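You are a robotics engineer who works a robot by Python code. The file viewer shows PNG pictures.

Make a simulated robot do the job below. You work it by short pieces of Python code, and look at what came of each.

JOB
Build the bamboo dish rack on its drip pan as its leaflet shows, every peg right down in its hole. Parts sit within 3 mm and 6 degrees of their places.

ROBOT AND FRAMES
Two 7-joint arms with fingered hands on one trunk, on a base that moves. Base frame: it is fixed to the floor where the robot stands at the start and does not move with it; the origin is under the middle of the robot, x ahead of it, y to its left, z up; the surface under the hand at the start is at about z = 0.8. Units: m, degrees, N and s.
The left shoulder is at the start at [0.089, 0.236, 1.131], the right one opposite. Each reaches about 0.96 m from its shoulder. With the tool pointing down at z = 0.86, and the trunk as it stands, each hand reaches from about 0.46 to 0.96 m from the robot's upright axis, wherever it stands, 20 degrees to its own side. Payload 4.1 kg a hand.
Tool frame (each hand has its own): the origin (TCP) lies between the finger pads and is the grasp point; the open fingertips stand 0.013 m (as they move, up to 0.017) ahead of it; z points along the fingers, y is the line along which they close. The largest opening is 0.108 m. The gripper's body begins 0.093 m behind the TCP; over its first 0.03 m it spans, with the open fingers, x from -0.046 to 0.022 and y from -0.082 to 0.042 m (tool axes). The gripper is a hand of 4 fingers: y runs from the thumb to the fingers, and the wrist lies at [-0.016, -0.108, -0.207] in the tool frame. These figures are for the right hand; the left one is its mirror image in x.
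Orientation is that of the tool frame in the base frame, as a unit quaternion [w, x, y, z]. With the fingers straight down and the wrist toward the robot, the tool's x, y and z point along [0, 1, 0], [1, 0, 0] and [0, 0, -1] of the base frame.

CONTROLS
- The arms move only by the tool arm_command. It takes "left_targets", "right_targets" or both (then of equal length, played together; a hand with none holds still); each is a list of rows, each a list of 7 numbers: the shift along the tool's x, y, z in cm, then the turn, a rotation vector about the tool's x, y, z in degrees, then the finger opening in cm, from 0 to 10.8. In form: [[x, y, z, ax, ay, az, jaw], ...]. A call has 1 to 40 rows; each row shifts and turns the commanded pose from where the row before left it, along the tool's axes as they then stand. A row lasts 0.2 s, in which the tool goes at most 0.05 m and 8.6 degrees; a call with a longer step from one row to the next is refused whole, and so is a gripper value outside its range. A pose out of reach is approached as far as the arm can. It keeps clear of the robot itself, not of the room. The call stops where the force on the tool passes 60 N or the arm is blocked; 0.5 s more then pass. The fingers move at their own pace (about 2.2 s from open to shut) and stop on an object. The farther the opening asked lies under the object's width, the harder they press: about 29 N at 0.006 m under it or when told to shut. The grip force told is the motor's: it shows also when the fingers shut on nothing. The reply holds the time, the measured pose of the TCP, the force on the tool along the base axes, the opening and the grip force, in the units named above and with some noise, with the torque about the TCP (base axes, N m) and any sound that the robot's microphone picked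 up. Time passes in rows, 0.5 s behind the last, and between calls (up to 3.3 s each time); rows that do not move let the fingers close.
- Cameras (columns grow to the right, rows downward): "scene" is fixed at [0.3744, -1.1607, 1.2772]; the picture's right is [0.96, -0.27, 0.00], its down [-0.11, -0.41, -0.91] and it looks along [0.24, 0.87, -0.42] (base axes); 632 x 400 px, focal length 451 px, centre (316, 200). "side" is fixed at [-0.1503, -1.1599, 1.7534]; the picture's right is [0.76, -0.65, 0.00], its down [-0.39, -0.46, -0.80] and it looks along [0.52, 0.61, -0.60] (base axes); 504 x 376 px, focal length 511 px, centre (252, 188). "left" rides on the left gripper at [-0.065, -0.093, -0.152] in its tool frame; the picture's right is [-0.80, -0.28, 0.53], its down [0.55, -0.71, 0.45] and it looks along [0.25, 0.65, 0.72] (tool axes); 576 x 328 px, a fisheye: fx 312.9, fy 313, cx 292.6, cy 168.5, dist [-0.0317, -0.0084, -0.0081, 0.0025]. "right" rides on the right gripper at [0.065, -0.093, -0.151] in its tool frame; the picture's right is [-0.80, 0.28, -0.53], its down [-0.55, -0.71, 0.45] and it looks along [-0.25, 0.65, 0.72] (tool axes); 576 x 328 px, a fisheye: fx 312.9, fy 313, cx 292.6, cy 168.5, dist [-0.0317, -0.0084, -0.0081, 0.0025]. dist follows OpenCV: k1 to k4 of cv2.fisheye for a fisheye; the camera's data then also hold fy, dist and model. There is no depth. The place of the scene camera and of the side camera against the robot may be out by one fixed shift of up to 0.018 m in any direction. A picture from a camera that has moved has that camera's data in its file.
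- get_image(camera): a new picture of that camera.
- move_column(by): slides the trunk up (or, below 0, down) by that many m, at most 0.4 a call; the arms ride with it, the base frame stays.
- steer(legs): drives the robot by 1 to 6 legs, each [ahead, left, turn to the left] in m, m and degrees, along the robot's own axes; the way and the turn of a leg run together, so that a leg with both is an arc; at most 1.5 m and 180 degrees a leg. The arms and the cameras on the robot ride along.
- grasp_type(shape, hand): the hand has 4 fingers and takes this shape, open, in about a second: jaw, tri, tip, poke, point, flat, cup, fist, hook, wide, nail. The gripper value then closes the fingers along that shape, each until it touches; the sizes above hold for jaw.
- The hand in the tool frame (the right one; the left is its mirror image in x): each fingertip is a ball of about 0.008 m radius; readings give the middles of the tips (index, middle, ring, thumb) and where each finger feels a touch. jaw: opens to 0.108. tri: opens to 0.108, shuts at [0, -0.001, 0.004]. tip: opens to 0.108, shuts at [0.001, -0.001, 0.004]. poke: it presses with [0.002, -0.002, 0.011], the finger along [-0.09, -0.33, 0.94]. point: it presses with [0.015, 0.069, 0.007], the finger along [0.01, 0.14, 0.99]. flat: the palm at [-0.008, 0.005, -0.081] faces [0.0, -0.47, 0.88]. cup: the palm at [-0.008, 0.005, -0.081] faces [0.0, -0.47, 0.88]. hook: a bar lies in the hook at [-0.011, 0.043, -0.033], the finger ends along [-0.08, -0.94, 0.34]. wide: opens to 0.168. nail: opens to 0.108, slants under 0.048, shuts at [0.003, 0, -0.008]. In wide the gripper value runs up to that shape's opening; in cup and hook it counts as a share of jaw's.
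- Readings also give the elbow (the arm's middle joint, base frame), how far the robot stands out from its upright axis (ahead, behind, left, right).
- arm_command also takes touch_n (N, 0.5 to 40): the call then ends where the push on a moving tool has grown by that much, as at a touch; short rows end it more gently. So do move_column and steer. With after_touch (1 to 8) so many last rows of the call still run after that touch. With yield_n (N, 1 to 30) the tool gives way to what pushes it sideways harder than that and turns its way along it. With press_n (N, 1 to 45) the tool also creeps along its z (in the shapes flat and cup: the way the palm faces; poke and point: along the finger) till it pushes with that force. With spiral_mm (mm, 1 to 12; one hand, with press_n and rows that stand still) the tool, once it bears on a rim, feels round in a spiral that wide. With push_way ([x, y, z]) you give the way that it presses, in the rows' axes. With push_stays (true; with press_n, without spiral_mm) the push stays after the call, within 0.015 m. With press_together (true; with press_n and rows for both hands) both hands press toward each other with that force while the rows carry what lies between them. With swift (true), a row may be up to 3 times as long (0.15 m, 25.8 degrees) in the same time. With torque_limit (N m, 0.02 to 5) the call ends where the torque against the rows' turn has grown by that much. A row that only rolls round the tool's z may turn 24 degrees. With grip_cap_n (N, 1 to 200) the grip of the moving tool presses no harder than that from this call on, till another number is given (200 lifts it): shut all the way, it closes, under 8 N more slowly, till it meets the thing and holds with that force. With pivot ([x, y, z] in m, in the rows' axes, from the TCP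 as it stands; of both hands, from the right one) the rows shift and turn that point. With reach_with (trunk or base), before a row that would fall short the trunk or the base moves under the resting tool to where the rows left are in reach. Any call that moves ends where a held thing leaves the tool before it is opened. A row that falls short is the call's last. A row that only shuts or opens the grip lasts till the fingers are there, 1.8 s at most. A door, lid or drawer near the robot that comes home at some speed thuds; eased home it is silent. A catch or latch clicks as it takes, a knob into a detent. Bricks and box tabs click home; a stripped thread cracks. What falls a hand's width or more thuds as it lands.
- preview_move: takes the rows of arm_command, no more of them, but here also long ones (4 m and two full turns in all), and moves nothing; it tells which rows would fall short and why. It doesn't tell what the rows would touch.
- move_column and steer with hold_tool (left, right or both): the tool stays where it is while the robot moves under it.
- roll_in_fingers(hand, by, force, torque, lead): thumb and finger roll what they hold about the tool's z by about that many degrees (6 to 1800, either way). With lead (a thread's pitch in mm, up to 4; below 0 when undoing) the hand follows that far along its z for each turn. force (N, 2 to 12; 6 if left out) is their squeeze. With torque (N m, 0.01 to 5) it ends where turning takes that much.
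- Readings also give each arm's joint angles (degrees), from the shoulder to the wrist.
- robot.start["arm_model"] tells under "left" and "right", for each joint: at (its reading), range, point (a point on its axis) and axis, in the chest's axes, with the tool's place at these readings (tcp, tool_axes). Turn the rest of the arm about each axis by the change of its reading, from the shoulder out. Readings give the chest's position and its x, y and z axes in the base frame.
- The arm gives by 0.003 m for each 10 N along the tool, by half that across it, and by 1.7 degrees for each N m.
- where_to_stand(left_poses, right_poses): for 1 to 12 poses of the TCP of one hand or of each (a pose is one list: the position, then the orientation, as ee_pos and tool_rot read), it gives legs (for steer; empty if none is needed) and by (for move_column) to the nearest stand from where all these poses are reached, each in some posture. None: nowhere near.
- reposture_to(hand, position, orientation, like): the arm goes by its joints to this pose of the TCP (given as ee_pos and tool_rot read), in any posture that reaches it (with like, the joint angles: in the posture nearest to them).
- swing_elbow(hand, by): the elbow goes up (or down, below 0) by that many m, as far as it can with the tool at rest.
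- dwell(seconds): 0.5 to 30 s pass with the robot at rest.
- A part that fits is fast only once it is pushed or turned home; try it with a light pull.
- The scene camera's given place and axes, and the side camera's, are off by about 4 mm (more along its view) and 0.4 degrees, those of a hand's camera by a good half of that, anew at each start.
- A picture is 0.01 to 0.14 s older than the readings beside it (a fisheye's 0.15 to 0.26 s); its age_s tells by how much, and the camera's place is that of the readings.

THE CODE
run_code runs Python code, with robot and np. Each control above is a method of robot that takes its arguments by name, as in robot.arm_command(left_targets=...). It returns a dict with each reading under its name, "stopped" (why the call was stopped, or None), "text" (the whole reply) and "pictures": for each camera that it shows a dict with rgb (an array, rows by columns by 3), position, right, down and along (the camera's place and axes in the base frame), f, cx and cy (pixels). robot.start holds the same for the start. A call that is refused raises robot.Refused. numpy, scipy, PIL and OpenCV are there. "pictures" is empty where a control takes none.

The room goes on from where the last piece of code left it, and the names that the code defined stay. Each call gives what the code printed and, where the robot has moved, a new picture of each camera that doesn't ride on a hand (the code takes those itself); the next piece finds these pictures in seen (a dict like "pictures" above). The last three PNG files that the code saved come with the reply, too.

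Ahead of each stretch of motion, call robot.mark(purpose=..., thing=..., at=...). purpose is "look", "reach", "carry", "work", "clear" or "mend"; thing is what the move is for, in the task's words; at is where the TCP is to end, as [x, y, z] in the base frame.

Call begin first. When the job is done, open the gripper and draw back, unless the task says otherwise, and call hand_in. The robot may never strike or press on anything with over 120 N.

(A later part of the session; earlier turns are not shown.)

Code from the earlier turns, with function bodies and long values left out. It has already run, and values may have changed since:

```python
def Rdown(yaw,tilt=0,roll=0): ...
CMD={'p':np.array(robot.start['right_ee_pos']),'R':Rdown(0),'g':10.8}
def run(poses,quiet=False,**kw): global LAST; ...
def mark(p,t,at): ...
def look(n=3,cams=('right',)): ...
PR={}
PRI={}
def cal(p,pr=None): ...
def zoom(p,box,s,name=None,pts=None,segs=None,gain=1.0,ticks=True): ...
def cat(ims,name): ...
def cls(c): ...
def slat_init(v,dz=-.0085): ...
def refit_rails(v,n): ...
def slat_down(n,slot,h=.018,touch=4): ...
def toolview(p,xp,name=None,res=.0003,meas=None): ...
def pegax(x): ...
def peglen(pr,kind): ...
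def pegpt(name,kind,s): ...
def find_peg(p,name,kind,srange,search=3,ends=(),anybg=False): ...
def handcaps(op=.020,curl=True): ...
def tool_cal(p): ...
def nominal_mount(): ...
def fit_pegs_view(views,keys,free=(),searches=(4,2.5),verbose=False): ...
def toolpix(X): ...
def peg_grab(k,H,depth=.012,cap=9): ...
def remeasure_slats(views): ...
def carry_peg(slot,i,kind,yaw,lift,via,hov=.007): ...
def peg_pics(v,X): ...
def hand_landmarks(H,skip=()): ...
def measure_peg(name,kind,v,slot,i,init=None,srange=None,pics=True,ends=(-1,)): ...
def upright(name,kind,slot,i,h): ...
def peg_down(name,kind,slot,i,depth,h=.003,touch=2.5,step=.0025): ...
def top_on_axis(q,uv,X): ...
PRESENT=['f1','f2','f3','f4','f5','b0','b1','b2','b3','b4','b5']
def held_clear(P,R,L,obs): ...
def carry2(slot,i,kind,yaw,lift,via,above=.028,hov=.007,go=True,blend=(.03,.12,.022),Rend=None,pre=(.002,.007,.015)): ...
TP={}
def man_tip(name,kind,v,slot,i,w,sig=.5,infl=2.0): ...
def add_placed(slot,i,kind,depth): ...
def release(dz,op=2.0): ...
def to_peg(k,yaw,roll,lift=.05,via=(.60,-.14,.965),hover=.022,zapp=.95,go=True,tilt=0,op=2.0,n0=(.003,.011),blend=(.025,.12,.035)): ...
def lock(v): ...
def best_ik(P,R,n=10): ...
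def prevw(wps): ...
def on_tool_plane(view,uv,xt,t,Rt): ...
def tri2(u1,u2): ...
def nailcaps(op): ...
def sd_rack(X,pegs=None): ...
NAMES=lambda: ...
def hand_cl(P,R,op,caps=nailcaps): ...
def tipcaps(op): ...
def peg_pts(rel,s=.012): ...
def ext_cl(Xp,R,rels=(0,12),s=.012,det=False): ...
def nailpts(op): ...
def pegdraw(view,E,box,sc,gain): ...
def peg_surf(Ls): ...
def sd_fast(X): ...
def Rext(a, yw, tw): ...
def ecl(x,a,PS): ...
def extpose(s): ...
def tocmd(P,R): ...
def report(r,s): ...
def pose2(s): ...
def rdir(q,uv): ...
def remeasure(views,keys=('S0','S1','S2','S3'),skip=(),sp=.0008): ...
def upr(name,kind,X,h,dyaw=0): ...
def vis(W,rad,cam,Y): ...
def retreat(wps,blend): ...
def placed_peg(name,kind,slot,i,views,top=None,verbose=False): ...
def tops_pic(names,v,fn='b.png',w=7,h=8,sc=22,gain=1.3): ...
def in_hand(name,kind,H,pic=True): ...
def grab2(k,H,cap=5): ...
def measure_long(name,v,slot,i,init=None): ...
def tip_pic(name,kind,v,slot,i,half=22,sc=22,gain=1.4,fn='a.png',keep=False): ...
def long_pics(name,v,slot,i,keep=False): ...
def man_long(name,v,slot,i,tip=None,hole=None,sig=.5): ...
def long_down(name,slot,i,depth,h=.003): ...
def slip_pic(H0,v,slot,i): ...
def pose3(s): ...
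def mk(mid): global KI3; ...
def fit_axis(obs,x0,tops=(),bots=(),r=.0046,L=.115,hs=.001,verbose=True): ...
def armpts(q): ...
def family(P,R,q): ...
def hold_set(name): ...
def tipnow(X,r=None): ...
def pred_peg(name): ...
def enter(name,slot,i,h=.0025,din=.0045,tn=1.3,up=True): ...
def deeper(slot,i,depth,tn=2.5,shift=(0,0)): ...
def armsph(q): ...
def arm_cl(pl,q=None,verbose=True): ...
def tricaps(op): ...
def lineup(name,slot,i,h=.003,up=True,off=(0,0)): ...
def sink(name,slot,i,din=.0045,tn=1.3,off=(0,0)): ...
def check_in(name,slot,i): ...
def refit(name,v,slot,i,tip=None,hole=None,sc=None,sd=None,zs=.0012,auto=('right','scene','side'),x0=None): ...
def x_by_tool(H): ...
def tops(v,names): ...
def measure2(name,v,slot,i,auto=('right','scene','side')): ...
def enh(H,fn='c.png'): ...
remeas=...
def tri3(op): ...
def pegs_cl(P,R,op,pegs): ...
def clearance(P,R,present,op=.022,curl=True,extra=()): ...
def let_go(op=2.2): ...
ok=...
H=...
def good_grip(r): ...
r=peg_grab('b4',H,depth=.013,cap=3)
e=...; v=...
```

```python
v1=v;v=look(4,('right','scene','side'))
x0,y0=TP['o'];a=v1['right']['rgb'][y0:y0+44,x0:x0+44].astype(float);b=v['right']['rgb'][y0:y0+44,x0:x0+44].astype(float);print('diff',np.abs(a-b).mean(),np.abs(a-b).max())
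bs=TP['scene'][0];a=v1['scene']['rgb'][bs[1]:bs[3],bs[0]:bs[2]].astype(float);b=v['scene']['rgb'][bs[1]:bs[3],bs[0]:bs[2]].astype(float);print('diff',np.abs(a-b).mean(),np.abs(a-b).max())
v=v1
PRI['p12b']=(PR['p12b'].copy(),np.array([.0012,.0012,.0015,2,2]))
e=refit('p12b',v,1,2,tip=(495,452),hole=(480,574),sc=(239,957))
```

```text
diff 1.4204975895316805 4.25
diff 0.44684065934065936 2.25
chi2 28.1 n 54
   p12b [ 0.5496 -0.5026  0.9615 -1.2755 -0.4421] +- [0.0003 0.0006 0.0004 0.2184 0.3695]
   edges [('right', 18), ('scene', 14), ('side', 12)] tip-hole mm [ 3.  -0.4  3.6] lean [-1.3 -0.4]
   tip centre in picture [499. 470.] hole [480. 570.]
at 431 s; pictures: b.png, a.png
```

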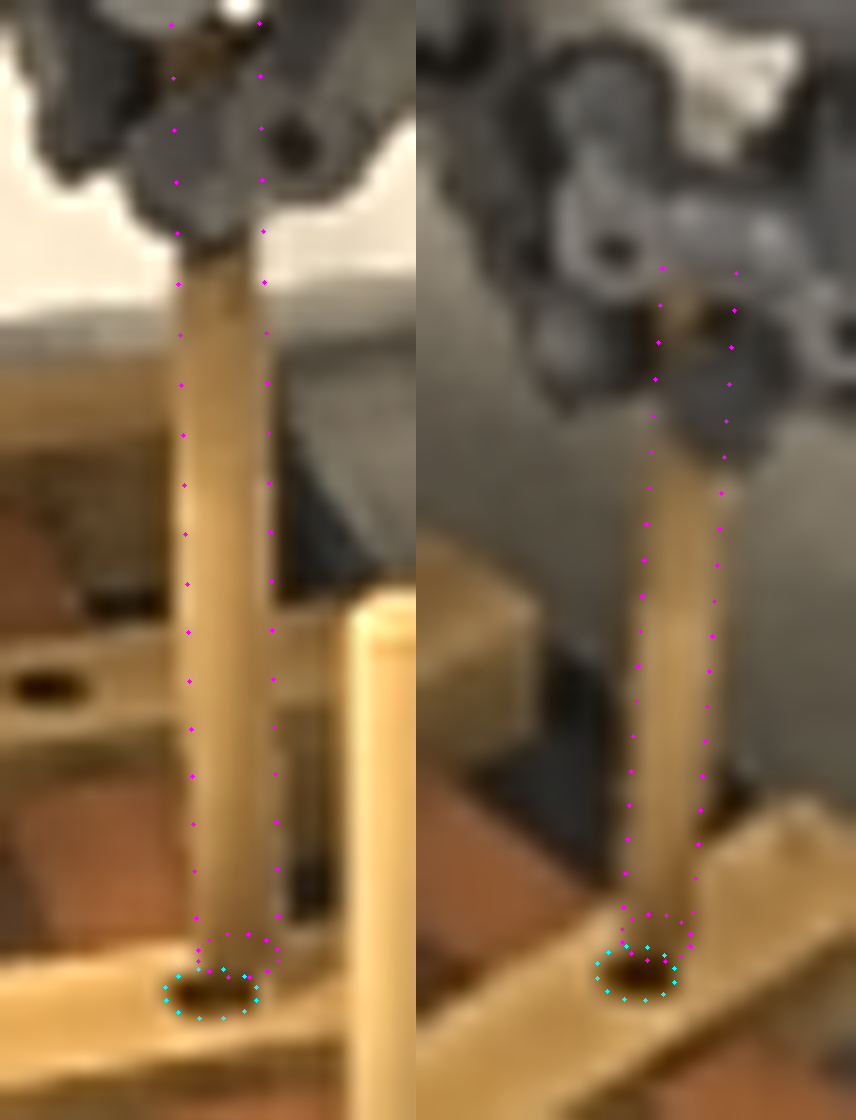

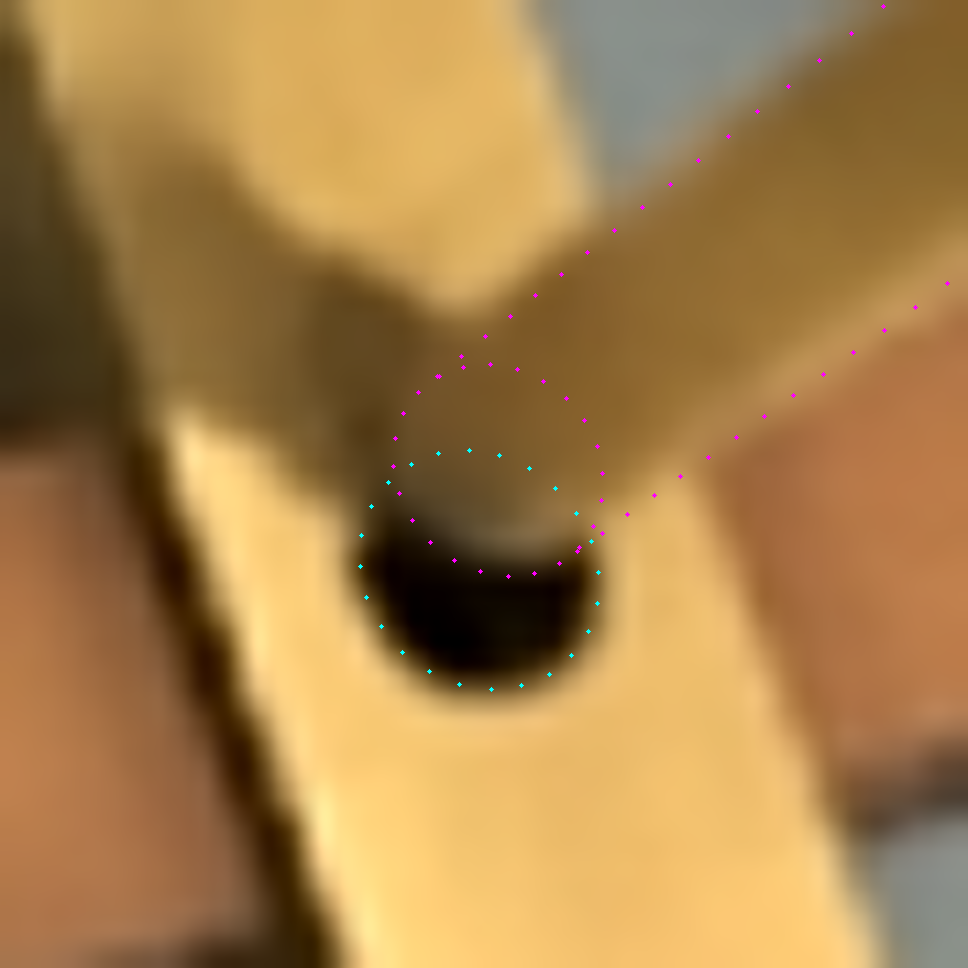

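```python
v=lineup('p12b',1,2,h=.0026,up=False,off=(-.0004,0));e=remeas('p12c',v,1,2)
```

```text
lined up, tip-hole by the arm mm [1.  1.8 3.6] None [-0.8, -0.7, -0.2] [[0.0103, 0.0098, 0.0043], [-0.0103, 0.0081, 0.005], [-0.0271, -0.0062, -0.0648], [0.0009, -0.0076, 0.0042]] [[0.0055, 0.0067, 0.0037], [-0.0039, 0.0061, 0.0051], None, [0.0015, 0.0002, 0.0041]]
chi2 24.4 n 48
   p12c [ 0.5468 -0.5003  0.9619 -0.8218  0.533 ] +- [0.0003 0.0006 0.001  0.2706 0.5424]
   landmarks 2 edges [('right', 15), ('scene', 18), ('side', 11)] tip-hole mm [-0.7 -0.   4. ] lean [-0.8  0.5]
   tip centre in picture [503. 481.] hole [459. 497.]
at 433 s; pictures: scene, side, b.png, a.png
```

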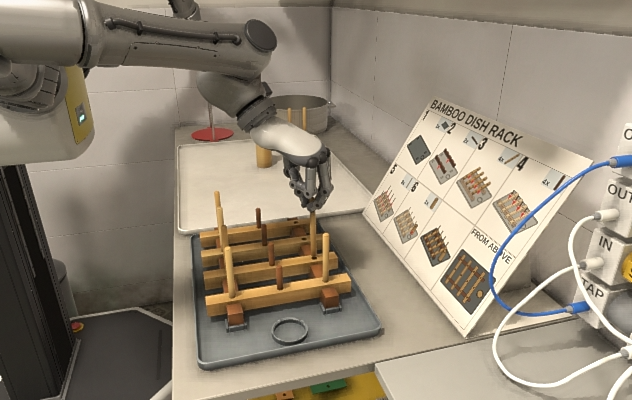

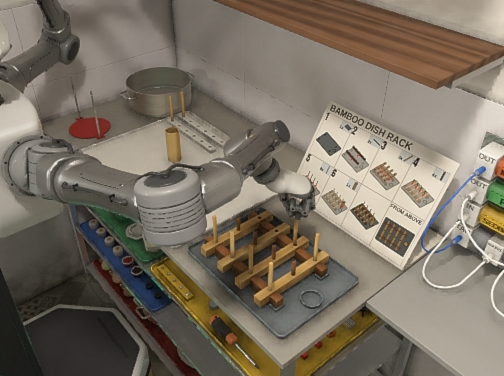

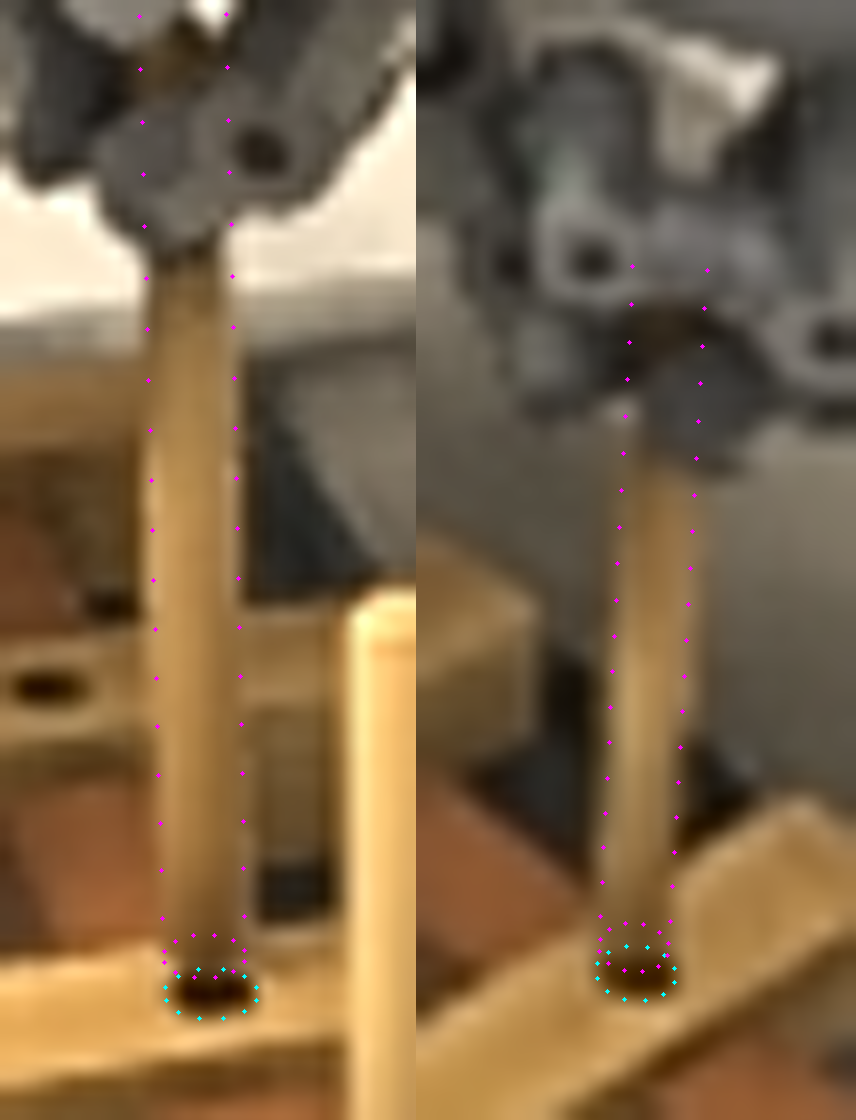

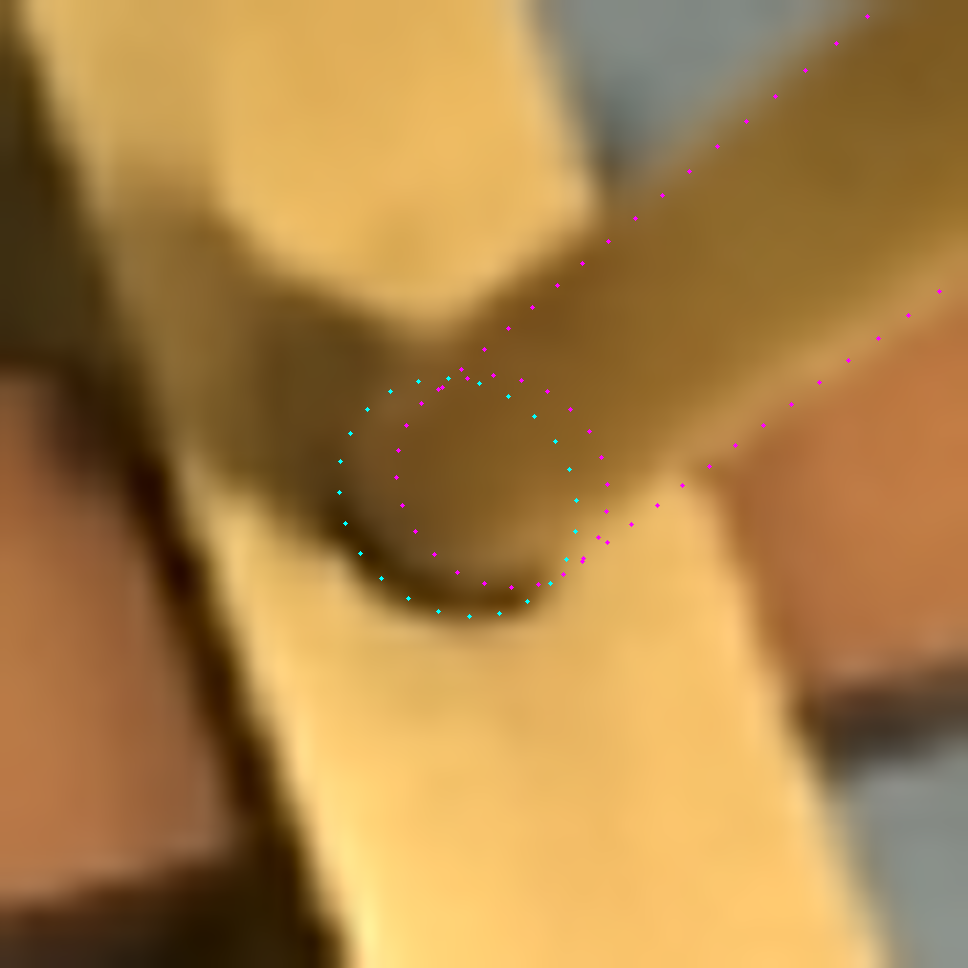

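```python
PRI['p12c']=(PR['p12c'].copy(),np.array([.0012,.0012,.001,2,2]))
e=refit('p12c',v,1,2,tip=(461,474),hole=(459,503))
if np.linalg.norm(e[:2])<.0025:
    e=sink('p12c',1,2,din=.005);v=check_in('p12d',1,2)
```

```text
chi2 29.6 n 52
   p12c [ 0.5466 -0.5006  0.9618 -1.0939 -0.0354] +- [0.0003 0.0006 0.0009 0.2458 0.4776]
   edges [('right', 14), ('scene', 18), ('side', 12)] tip-hole mm [-0.4  0.8  4. ] lean [-1.1 -0. ]
   tip centre in picture [482. 482.] hole [458. 501.]
   tip-hole mm [-1.  -0.3 -6.1] None [0.0, 0.4, 0.7] [[0.0103, 0.0098, 0.0043], [-0.0108, 0.0085, 0.0039], [-0.0271, -0.0062, -0.0648], [0.0009, -0.0076, 0.0042]] [[0.0052, 0.0066, 0.0041], [-0.0038, 0.0063, 0.0044], None, [0.0014, 0.0, 0.0038]]
   tip centre in picture [493. 492.] hole [518. 436.]
at 436 s; pictures: scene, side, b.png, a.png
```

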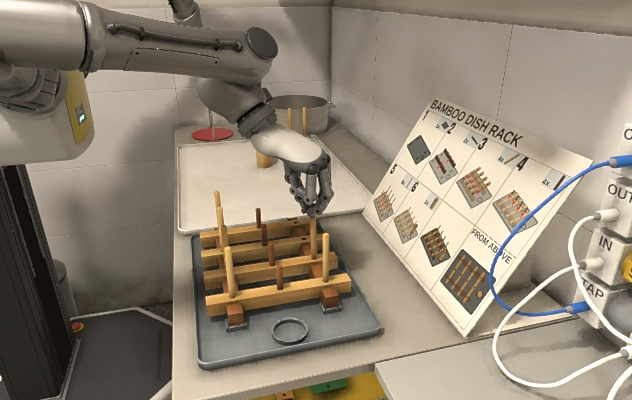

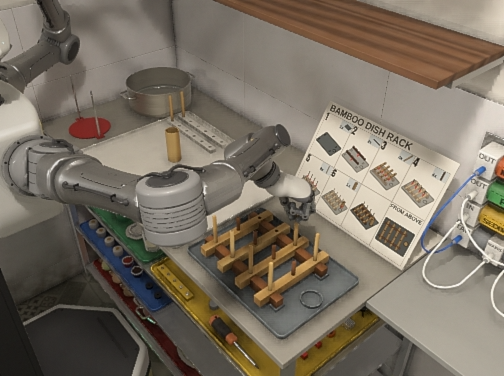

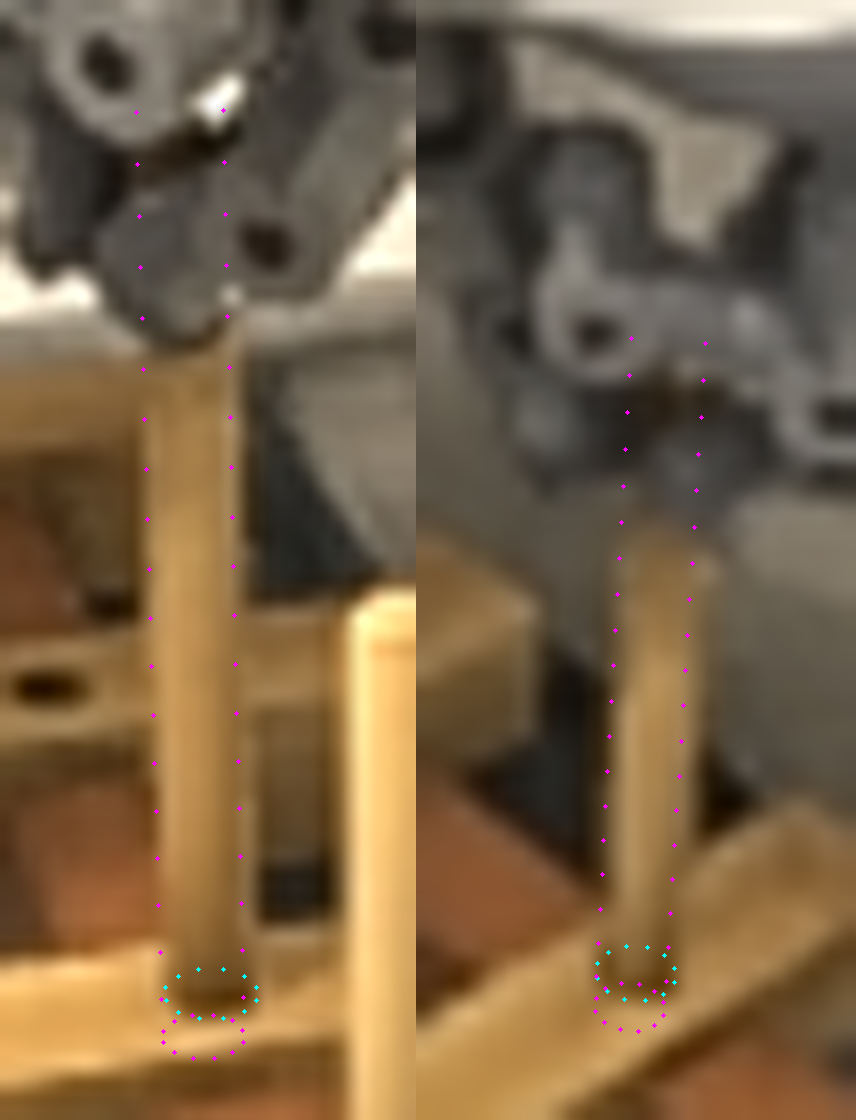

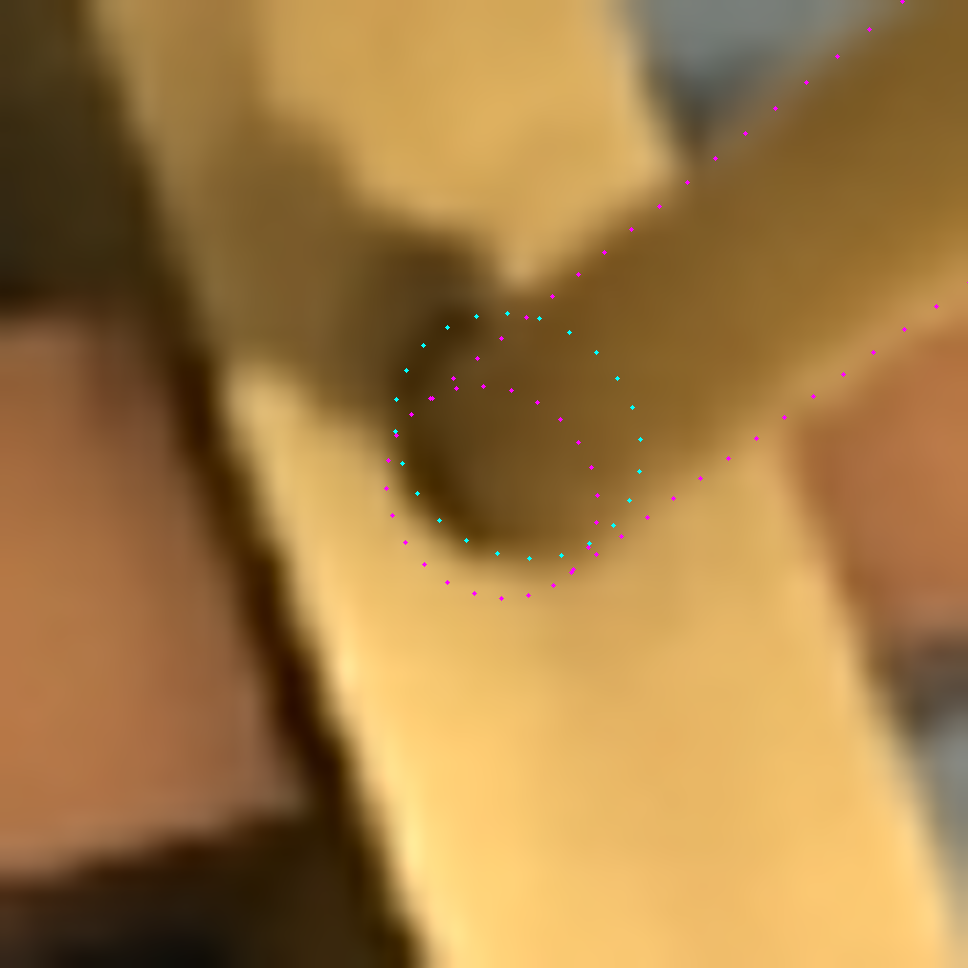

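```python
e=deeper(1,2,.034,tn=2.0,shift=(.0015,0))
ok=False
if -e[2]>.026: ok=let_go()
print(ok)
if ok: add_placed(1,2,'L',.029)
def tri_views(lst):
    A=np.zeros((3,3));b=np.zeros(3)
    for vw,u in lst:
        q=cal(vw);d=rdir(q,u);d=d/np.linalg.norm(d);M=np.eye(3)-np.outer(d,d);A+=M;b+=M@q['position']
    return np.linalg.solve(A,b)
vv=look(3,('scene','side'))
cat([zoom(vv['scene'],(240,80,350,180),5),zoom(vv['side'],(115,55,235,175),4)],'b.png')
Xp=tri_views([(vv['scene'],(295,102)),(vv['side'],(160,79))]);print('pot rim centre',Xp, 'radius',34/511*np.dot(Xp-cal(vv['side'])['position'],vv['side']['along']))
```

```text
tip-hole mm [  0.9   0.  -27.4] stopped in row 9 (right hand): the force on the tool changed by as much as was asked; the commanded pose now lies on the row's line, as far along as the tool got [-0.1, -0.6, 1.1] [[0.0103, 0.0098, 0.0043], [-0.0108, 0.0085, 0.0039], [-0.0271, -0.0062, -0.0648], [0.0009, -0.0076, 0.0042]] [[0.0047, 0.007, 0.0041], [-0.0049, 0.0058, 0.0051], None, [0.0012, 0.0006, 0.005]]
   pressed None [-0.1, 0.6, 3.2] [[0.0103, 0.0098, 0.0043], [-0.0096, 0.0071, 0.0047], [-0.0271, -0.0062, -0.0648], [0.0009, -0.0076, 0.0042]] [[0.0055, 0.0076, 0.0037], [-0.0034, 0.0064, 0.0054], None, [0.0014, 0.0008, 0.0041]]
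   opened None [0.1, 1.1, 0.3] 0.0243 [[0.0085, 0.0204, 0.0042], [-0.0102, 0.019, 0.0041], [-0.0267, -0.0067, -0.0599], [-0.0018, -0.0184, 0.0025]] None
True
pot rim centre [0.7393 0.4428 0.9037] radius 0.1297510056429094
at 440 s; pictures: scene, side, b.png
```

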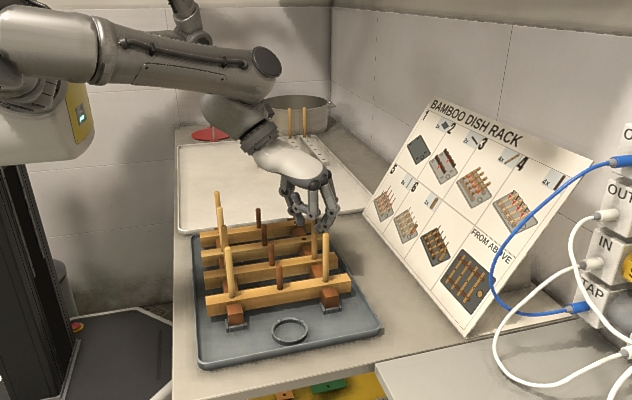

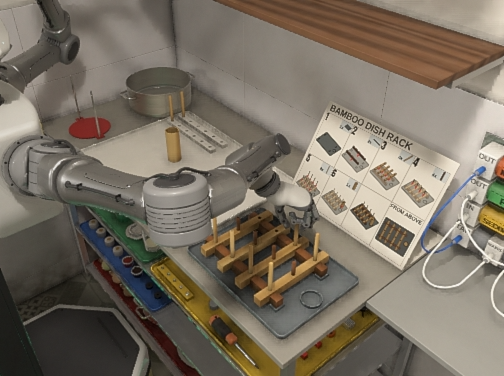

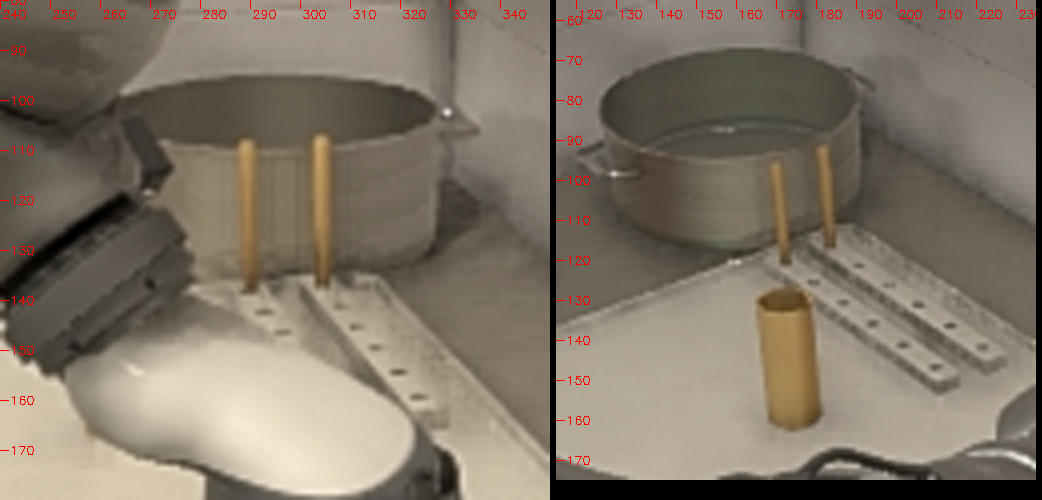

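```python
POT=('pot',np.array([.745,.45,.905]),.13)
PINCH=np.array([0,.0012,.004])
Rg=Rdown(13,0,11);print(clearance(PR['b5'][:3]-[0,0,.013]-Rg@PINCH,Rg,['f5'],extra=[POT]),clearance(PR['b5'][:3]-[0,0,.013]-Rg@PINCH,Rg,[],extra=[POT]))
v=to_peg('b5',13,11,lift=.066,via=(.65,-.12,1.0),hover=.020,zapp=.975,op=2.2,n0=(.003,.012,.028),blend=(.02,.12,.035))
if isinstance(v,dict):
    H=lock(v);tops(v,['q02','q12'])
```

```text
(np.float64(0.011866480971401543), 'f5') (np.float64(0.025328605667699074), 'pot')
rows 25 min clearance on the way 29.6 q02 at grip (np.float64(0.01219223814515672), 'f5')
25 rows: every row is in reach
right fingertips at the last pose, as now bent (base frame): [[0.742, 0.289, 0.941], [0.746, 0.271, 0.937], [0.727, 0.237, 0.997], [0.707, 0.271, 0.94]]
t 446.6 stopped: None | ee_pos=[0.7255, 0.2752, 0.9416] contact_force=[0.2, 0.6, 0.6] wrist_torque=[-0.02, -0.02, 0.01] gripper_width=0.0241 finger_force=0.1 joint angles=[95.7, -0.1, -66.7, 33.5, -111.8, 58.2, -133.2] elbow=[0.4477, -0.0817, 1.1512]
    ["right joints allow a turn about the tool's z of: [20.0, -20.0]", 'stops so far: 1, the hardest at 78 N']
    err mm [-2.9  2.4 -2.3] deg [-0.15  0.12 -0.02]
['f5', 'b5']
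chi2 24.9 n 21
   v304 [-0.0006  0.0005  0.0007  0.0249  0.0054  0.0065] +- [0.0003 0.0004 0.0009 0.0828 0.0818 0.0845]
chi2 31.5 n 23
   v304 [-0.0007  0.0006  0.0007  0.0129 -0.0091 -0.062 ] +- [0.0003 0.0004 0.0009 0.0828 0.082  0.0844]
tool by camera - measured mm [-0.7  0.2 -1.2] cmd [-3.6  2.6 -3.6]
   q02 [ 0.548  -0.5717  0.9291 -0.7276  0.4765]
   q12 [ 0.5491 -0.5018  0.9296  0.1783  0.2354]
at 447 s; pictures: scene, side, a.png, b.png
```

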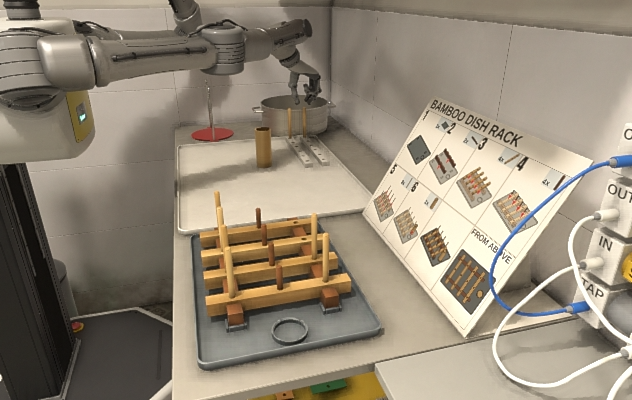

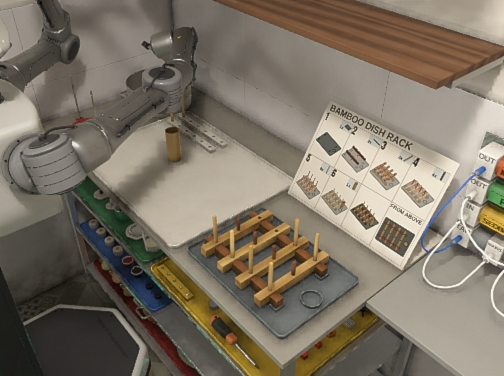

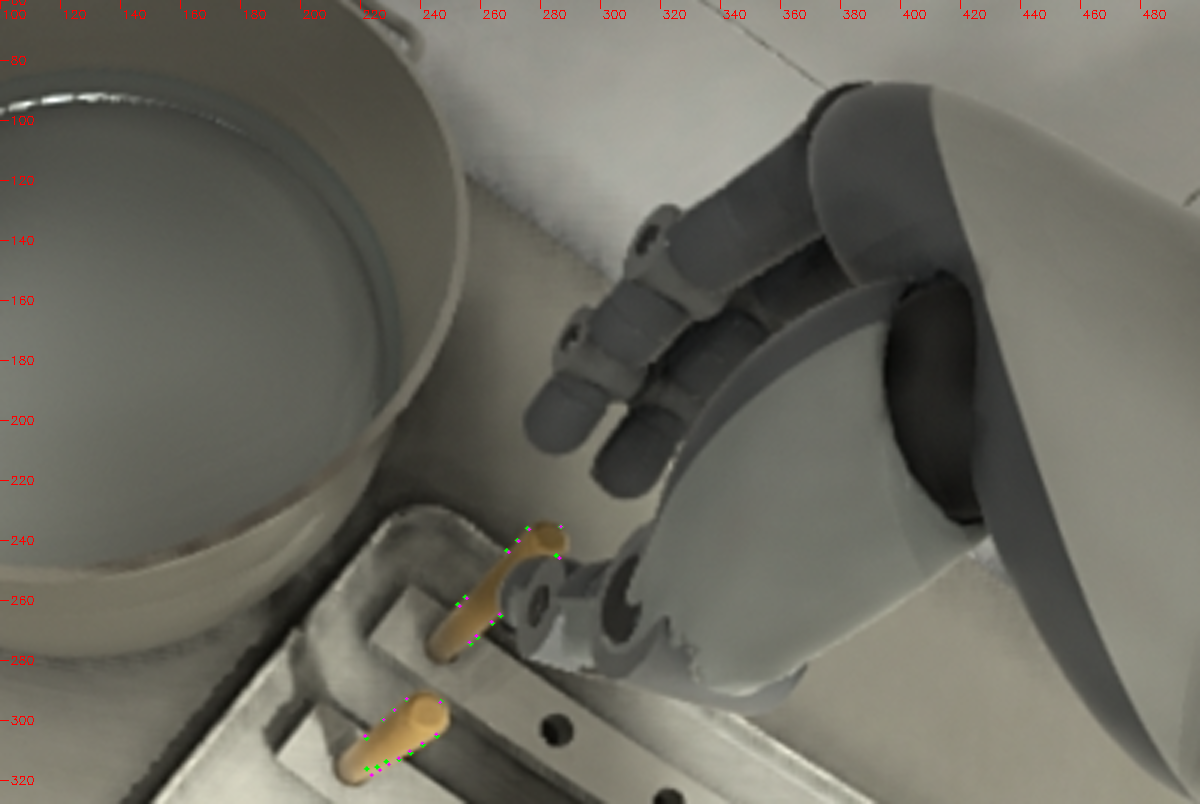

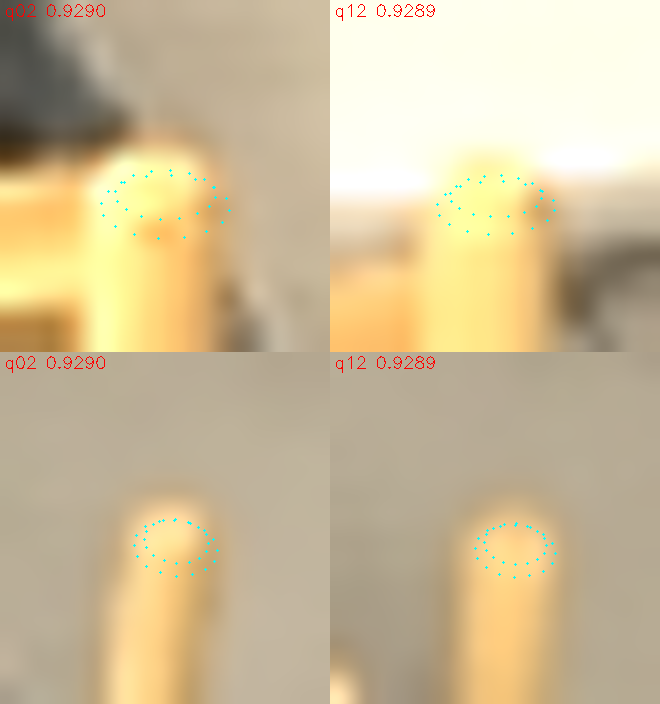

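```python
VS=v
r=peg_grab('b5',H,depth=.013,cap=3)
if r is not None and good_grip(r):
    PRESENT.remove('b5');PINCH=np.array([.0005,.002,.0038])
    v=carry2(2,2,'L',-42,.062,[.67,-.06,1.0],above=.04,hov=.008,blend=(.03,.12,.025))
    if isinstance(v,dict): e=measure2('p22a',v,2,2)
```

```text
move [  3.6  -2.6 -29.4]
t 449.4 stopped: None | ee_pos=[0.7298, 0.2729, 0.9143] contact_force=[0.5, 0.4, 0.2] wrist_torque=[-0.02, -0.03, 0.03] gripper_width=0.0055 finger_force=3.2 joint angles=[93.6, -1.0, -67.7, 32.1, -112.4, 55.9, -133.8] elbow=[0.4461, -0.0817, 1.1358]
    ["right joints allow a turn about the tool's z of: [20.0, -20.0]", 'stops so far: 1, the hardest at 78 N']
    err mm [-2.2  2.7 -0.2] deg [-0.15  0.12 -0.02]
[[0.0096, 0.0067, 0.0043], [-0.0096, 0.0066, 0.0029], [-0.0269, -0.0065, -0.0623], [0.0002, -0.0119, 0.003]] [[0.0056, 0.0022, 0.0041], None, None, [0.0024, -0.0055, 0.0034]]
rows 24 peg clearance 44.7 f5 hand 28.6 f5 hand at bottom (np.float64(0.019795548109120258), 'q12')
24 rows: every row is in reach
right fingertips at the last pose, as now bent (base frame): [[0.557, -0.426, 0.954], [0.543, -0.44, 0.951], [0.514, -0.453, 1.012], [0.537, -0.421, 0.953]]
t 456.1 stopped: None | ee_pos=[0.5439, -0.4295, 0.9571] contact_force=[-1.1, -0.4, 0.3] wrist_torque=[0.04, 0.05, -0.01] gripper_width=0.0 finger_force=3.0 joint angles=[69.4, 99.3, -68.7, 118.1, -114.9, 67.1, -89.6] elbow=[0.1711, -0.5995, 1.2339]
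    ["right joints allow a turn about the tool's z of: [290.0, -40.0]", 'stops so far: 1, the hardest at 78 N']
    err mm [-1.9  1.4  0.7] deg [-0.23  0.21  0.14]
[[0.0097, 0.0055, 0.0041], [-0.0098, 0.0053, 0.0026], [-0.0269, -0.0069, -0.0659], [-0.0008, -0.0112, 0.0026]] [[0.0048, 0.0022, 0.0044], [-0.0041, 0.0018, 0.0044], None, [0.001, -0.0054, 0.0039]]
chi2 17.6 n 50
   p22a [ 0.5451 -0.4314  0.9655 -2.4723 -3.6549] +- [0.0004 0.0007 0.001  0.3528 0.6971]
   landmarks 1 edges [('right', 9), ('scene', 25), ('side', 14)] tip-hole mm [2.  7.3 8.1] lean [-2.5 -3.7]
   tip centre in picture [496. 483.] hole [622. 537.]
at 456 s; pictures: scene, side, b.png, a.png
```

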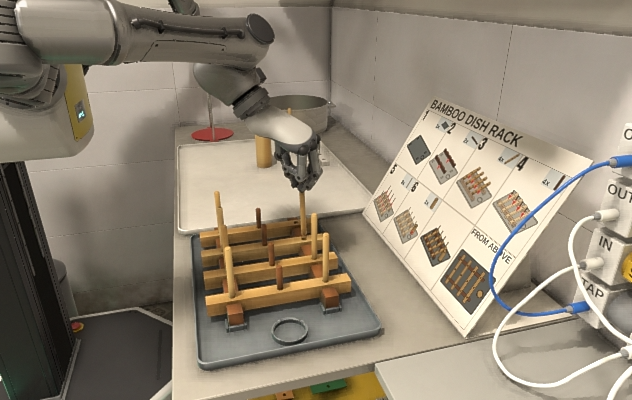

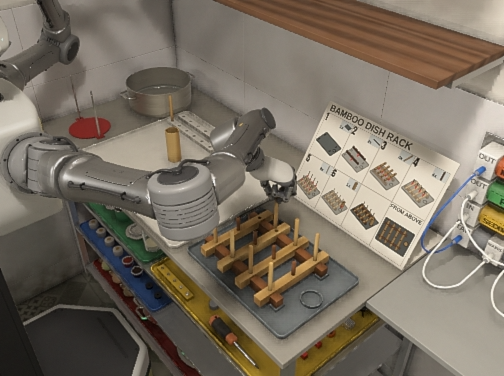

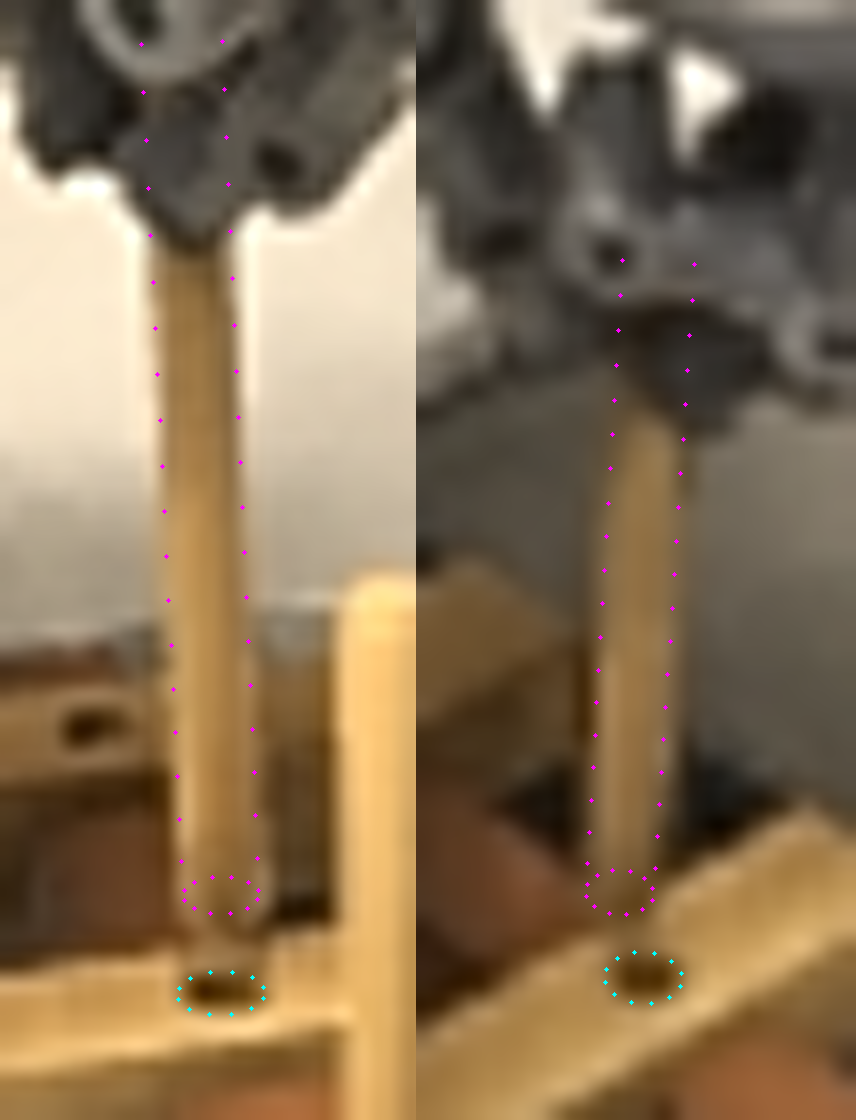

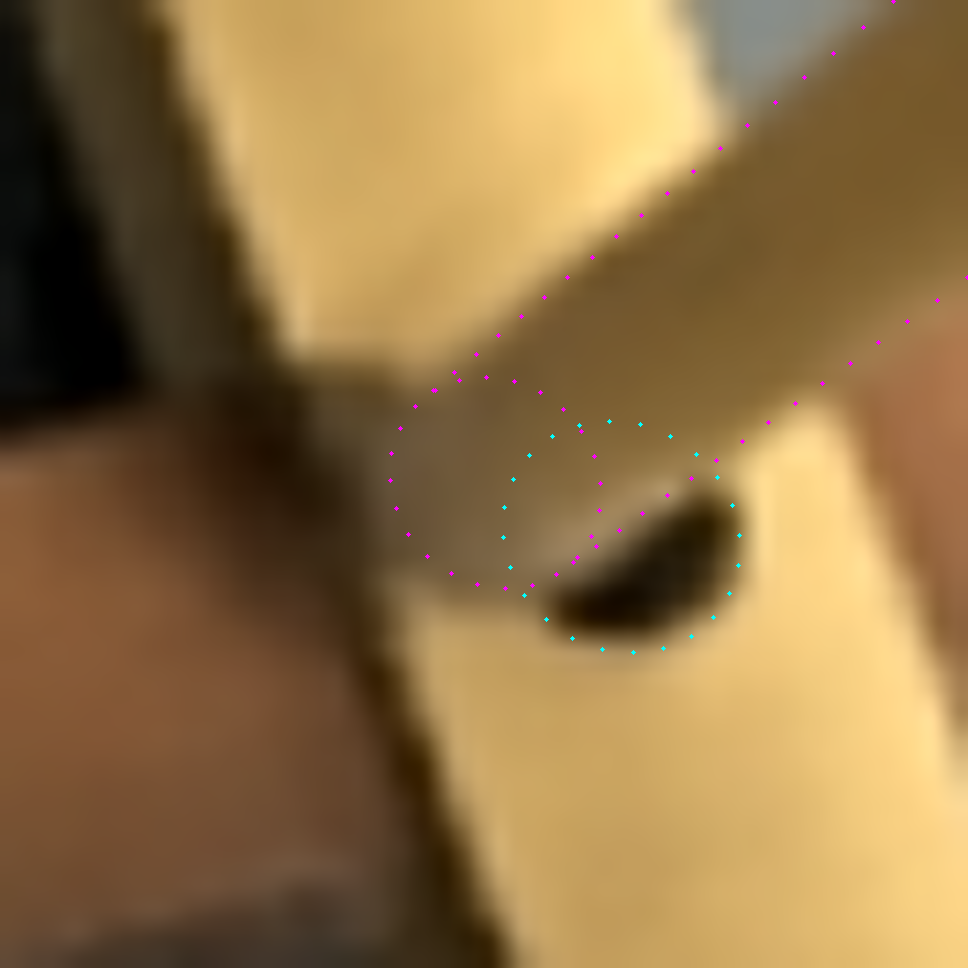

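```python
e=refit('p22a',v,2,2,tip=(482,494),hole=(624,532),sc=(223,906))
if np.linalg.norm(e[:2])<.013 and .005<e[2]<.012:
    P,R=upright('p22a','L',2,2,.003);print(hand_cl(P-[0,0,.04],R,.022,tri3))
    v=lineup('p22a',2,2,h=.003);e=remeas('p22b',v,2,2)
```

```text
chi2 18.6 n 56
   p22a [ 0.5452 -0.4314  0.9641 -2.4676 -3.8129] +- [0.0003 0.0006 0.0005 0.2288 0.3736]
   edges [('right', 8), ('scene', 26), ('side', 14)] tip-hole mm [2.1 7.6 6.7] lean [-2.5 -3.8]
   tip centre in picture [484. 490.] hole [623. 535.]
(np.float64(0.02260342447826965), 'q12', array([-0.031,  0.024, -0.04 ]))
   lined up, tip-hole by the arm mm [1.7 0.8 1.1] None [0.1, 1.0, 0.5] [[0.0104, 0.0037, 0.0054], [-0.0098, 0.0053, 0.0026], [-0.0269, -0.0069, -0.0659], [-0.0001, -0.0113, 0.0025]] [[0.0046, 0.0023, 0.0042], [-0.0025, 0.0024, 0.0046], None, [0.0015, -0.0048, 0.0036]]
chi2 12.2 n 48
   p22b [ 0.5486 -0.4301  0.959   0.9436  0.5724] +- [0.0003 0.0006 0.001  0.3022 0.5415]
   landmarks 1 edges [('right', 8), ('scene', 26), ('side', 12)] tip-hole mm [-1.4  0.1  1.2] lean [0.9 0.6]
   tip centre in picture [508. 482.] hole [484. 462.]
at 458 s; pictures: scene, side, b.png, a.png
```

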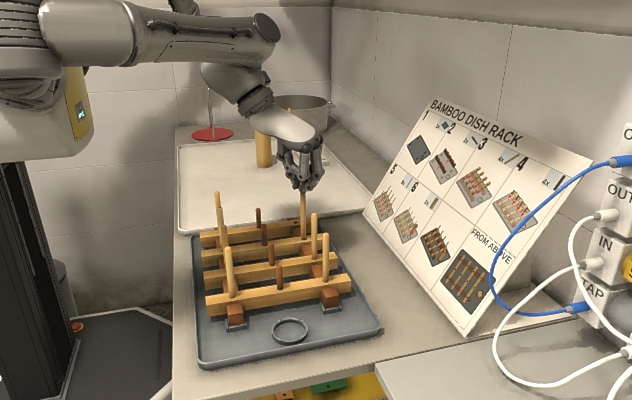

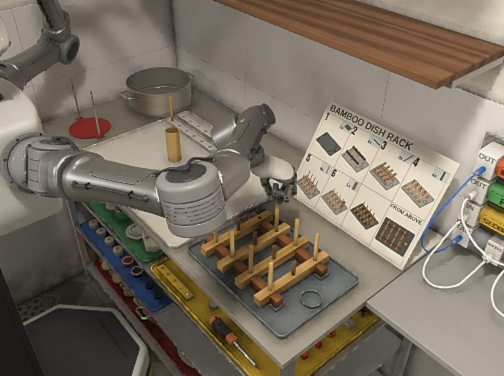

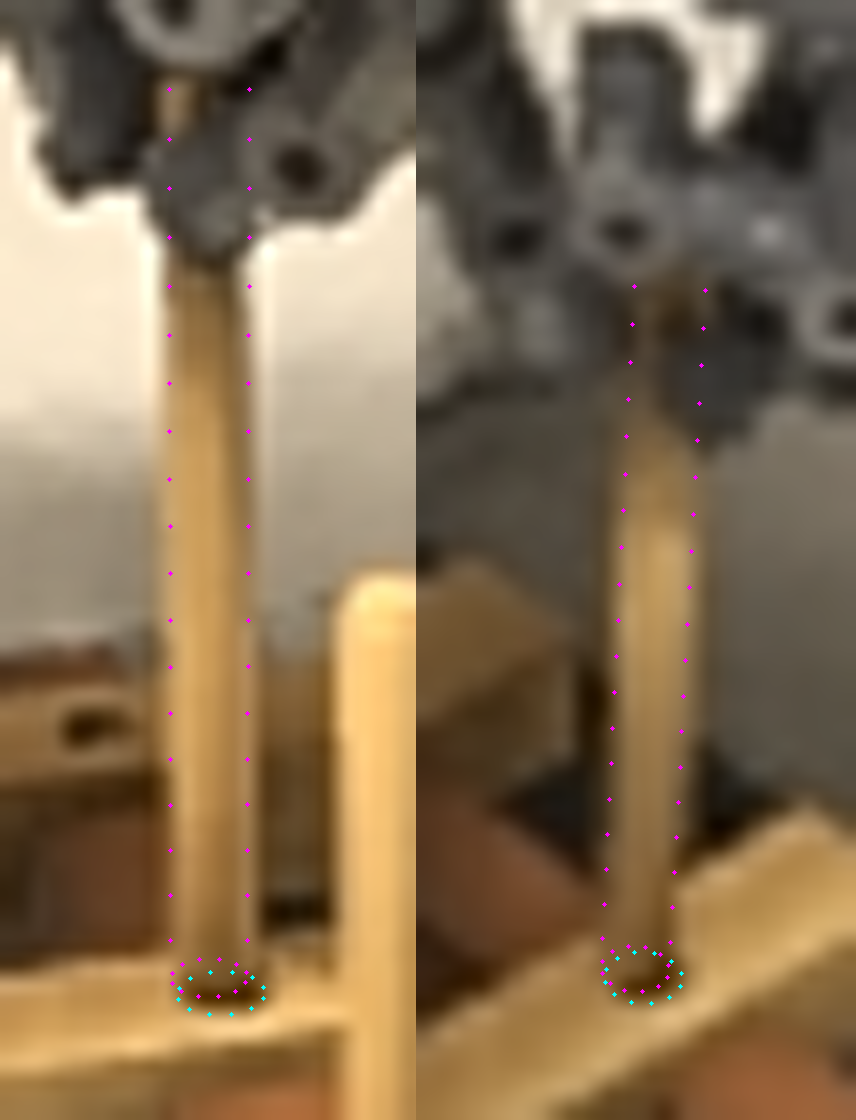

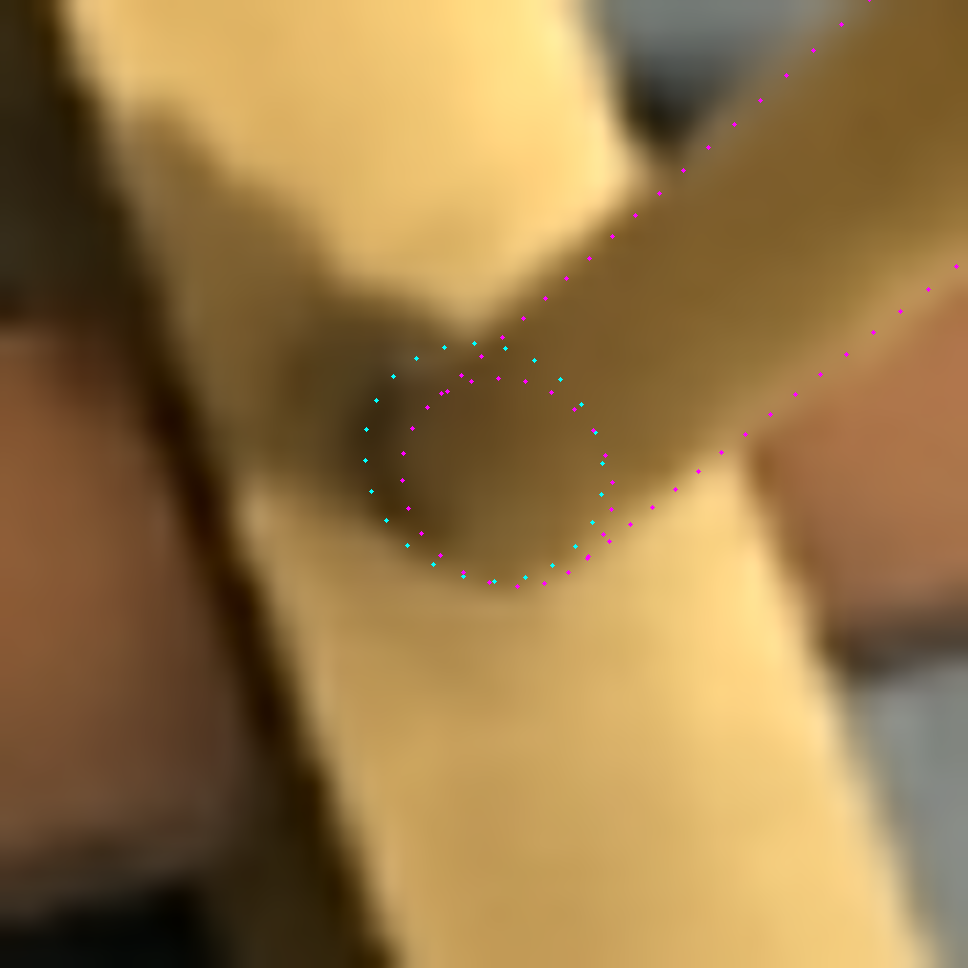

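```python
e=refit('p22b',v,2,2,tip=(508,478),sc=(215,974))
if np.linalg.norm(e[:2])<.0025:
    e=sink('p22b',2,2,din=.0055);v=check_in('p22c',2,2)
```

```text
chi2 11.8 n 49
   p22b [ 0.5484 -0.4299  0.9593  0.6808  0.5935] +- [0.0003 0.0006 0.0005 0.2282 0.3689]
   edges [('right', 7), ('scene', 26), ('side', 10)] tip-hole mm [-1.1  0.3  1.5] lean [0.7 0.6]
   tip centre in picture [505. 474.] hole [485. 463.]
   tip-hole mm [ 0.3  0.3 -4.9] None [-0.6, -0.8, -0.2] [[0.0101, 0.0047, 0.0052], [-0.0098, 0.0053, 0.0026], [-0.0269, -0.0069, -0.0659], [-0.0003, -0.0124, 0.0043]] [[0.0037, 0.0022, 0.0038], [-0.0061, 0.0017, 0.0054], None, [0.0011, -0.0049, 0.0041]]
   tip centre in picture [506. 486.] hole [544. 471.]
at 460 s; pictures: scene, side, b.png, a.png
```

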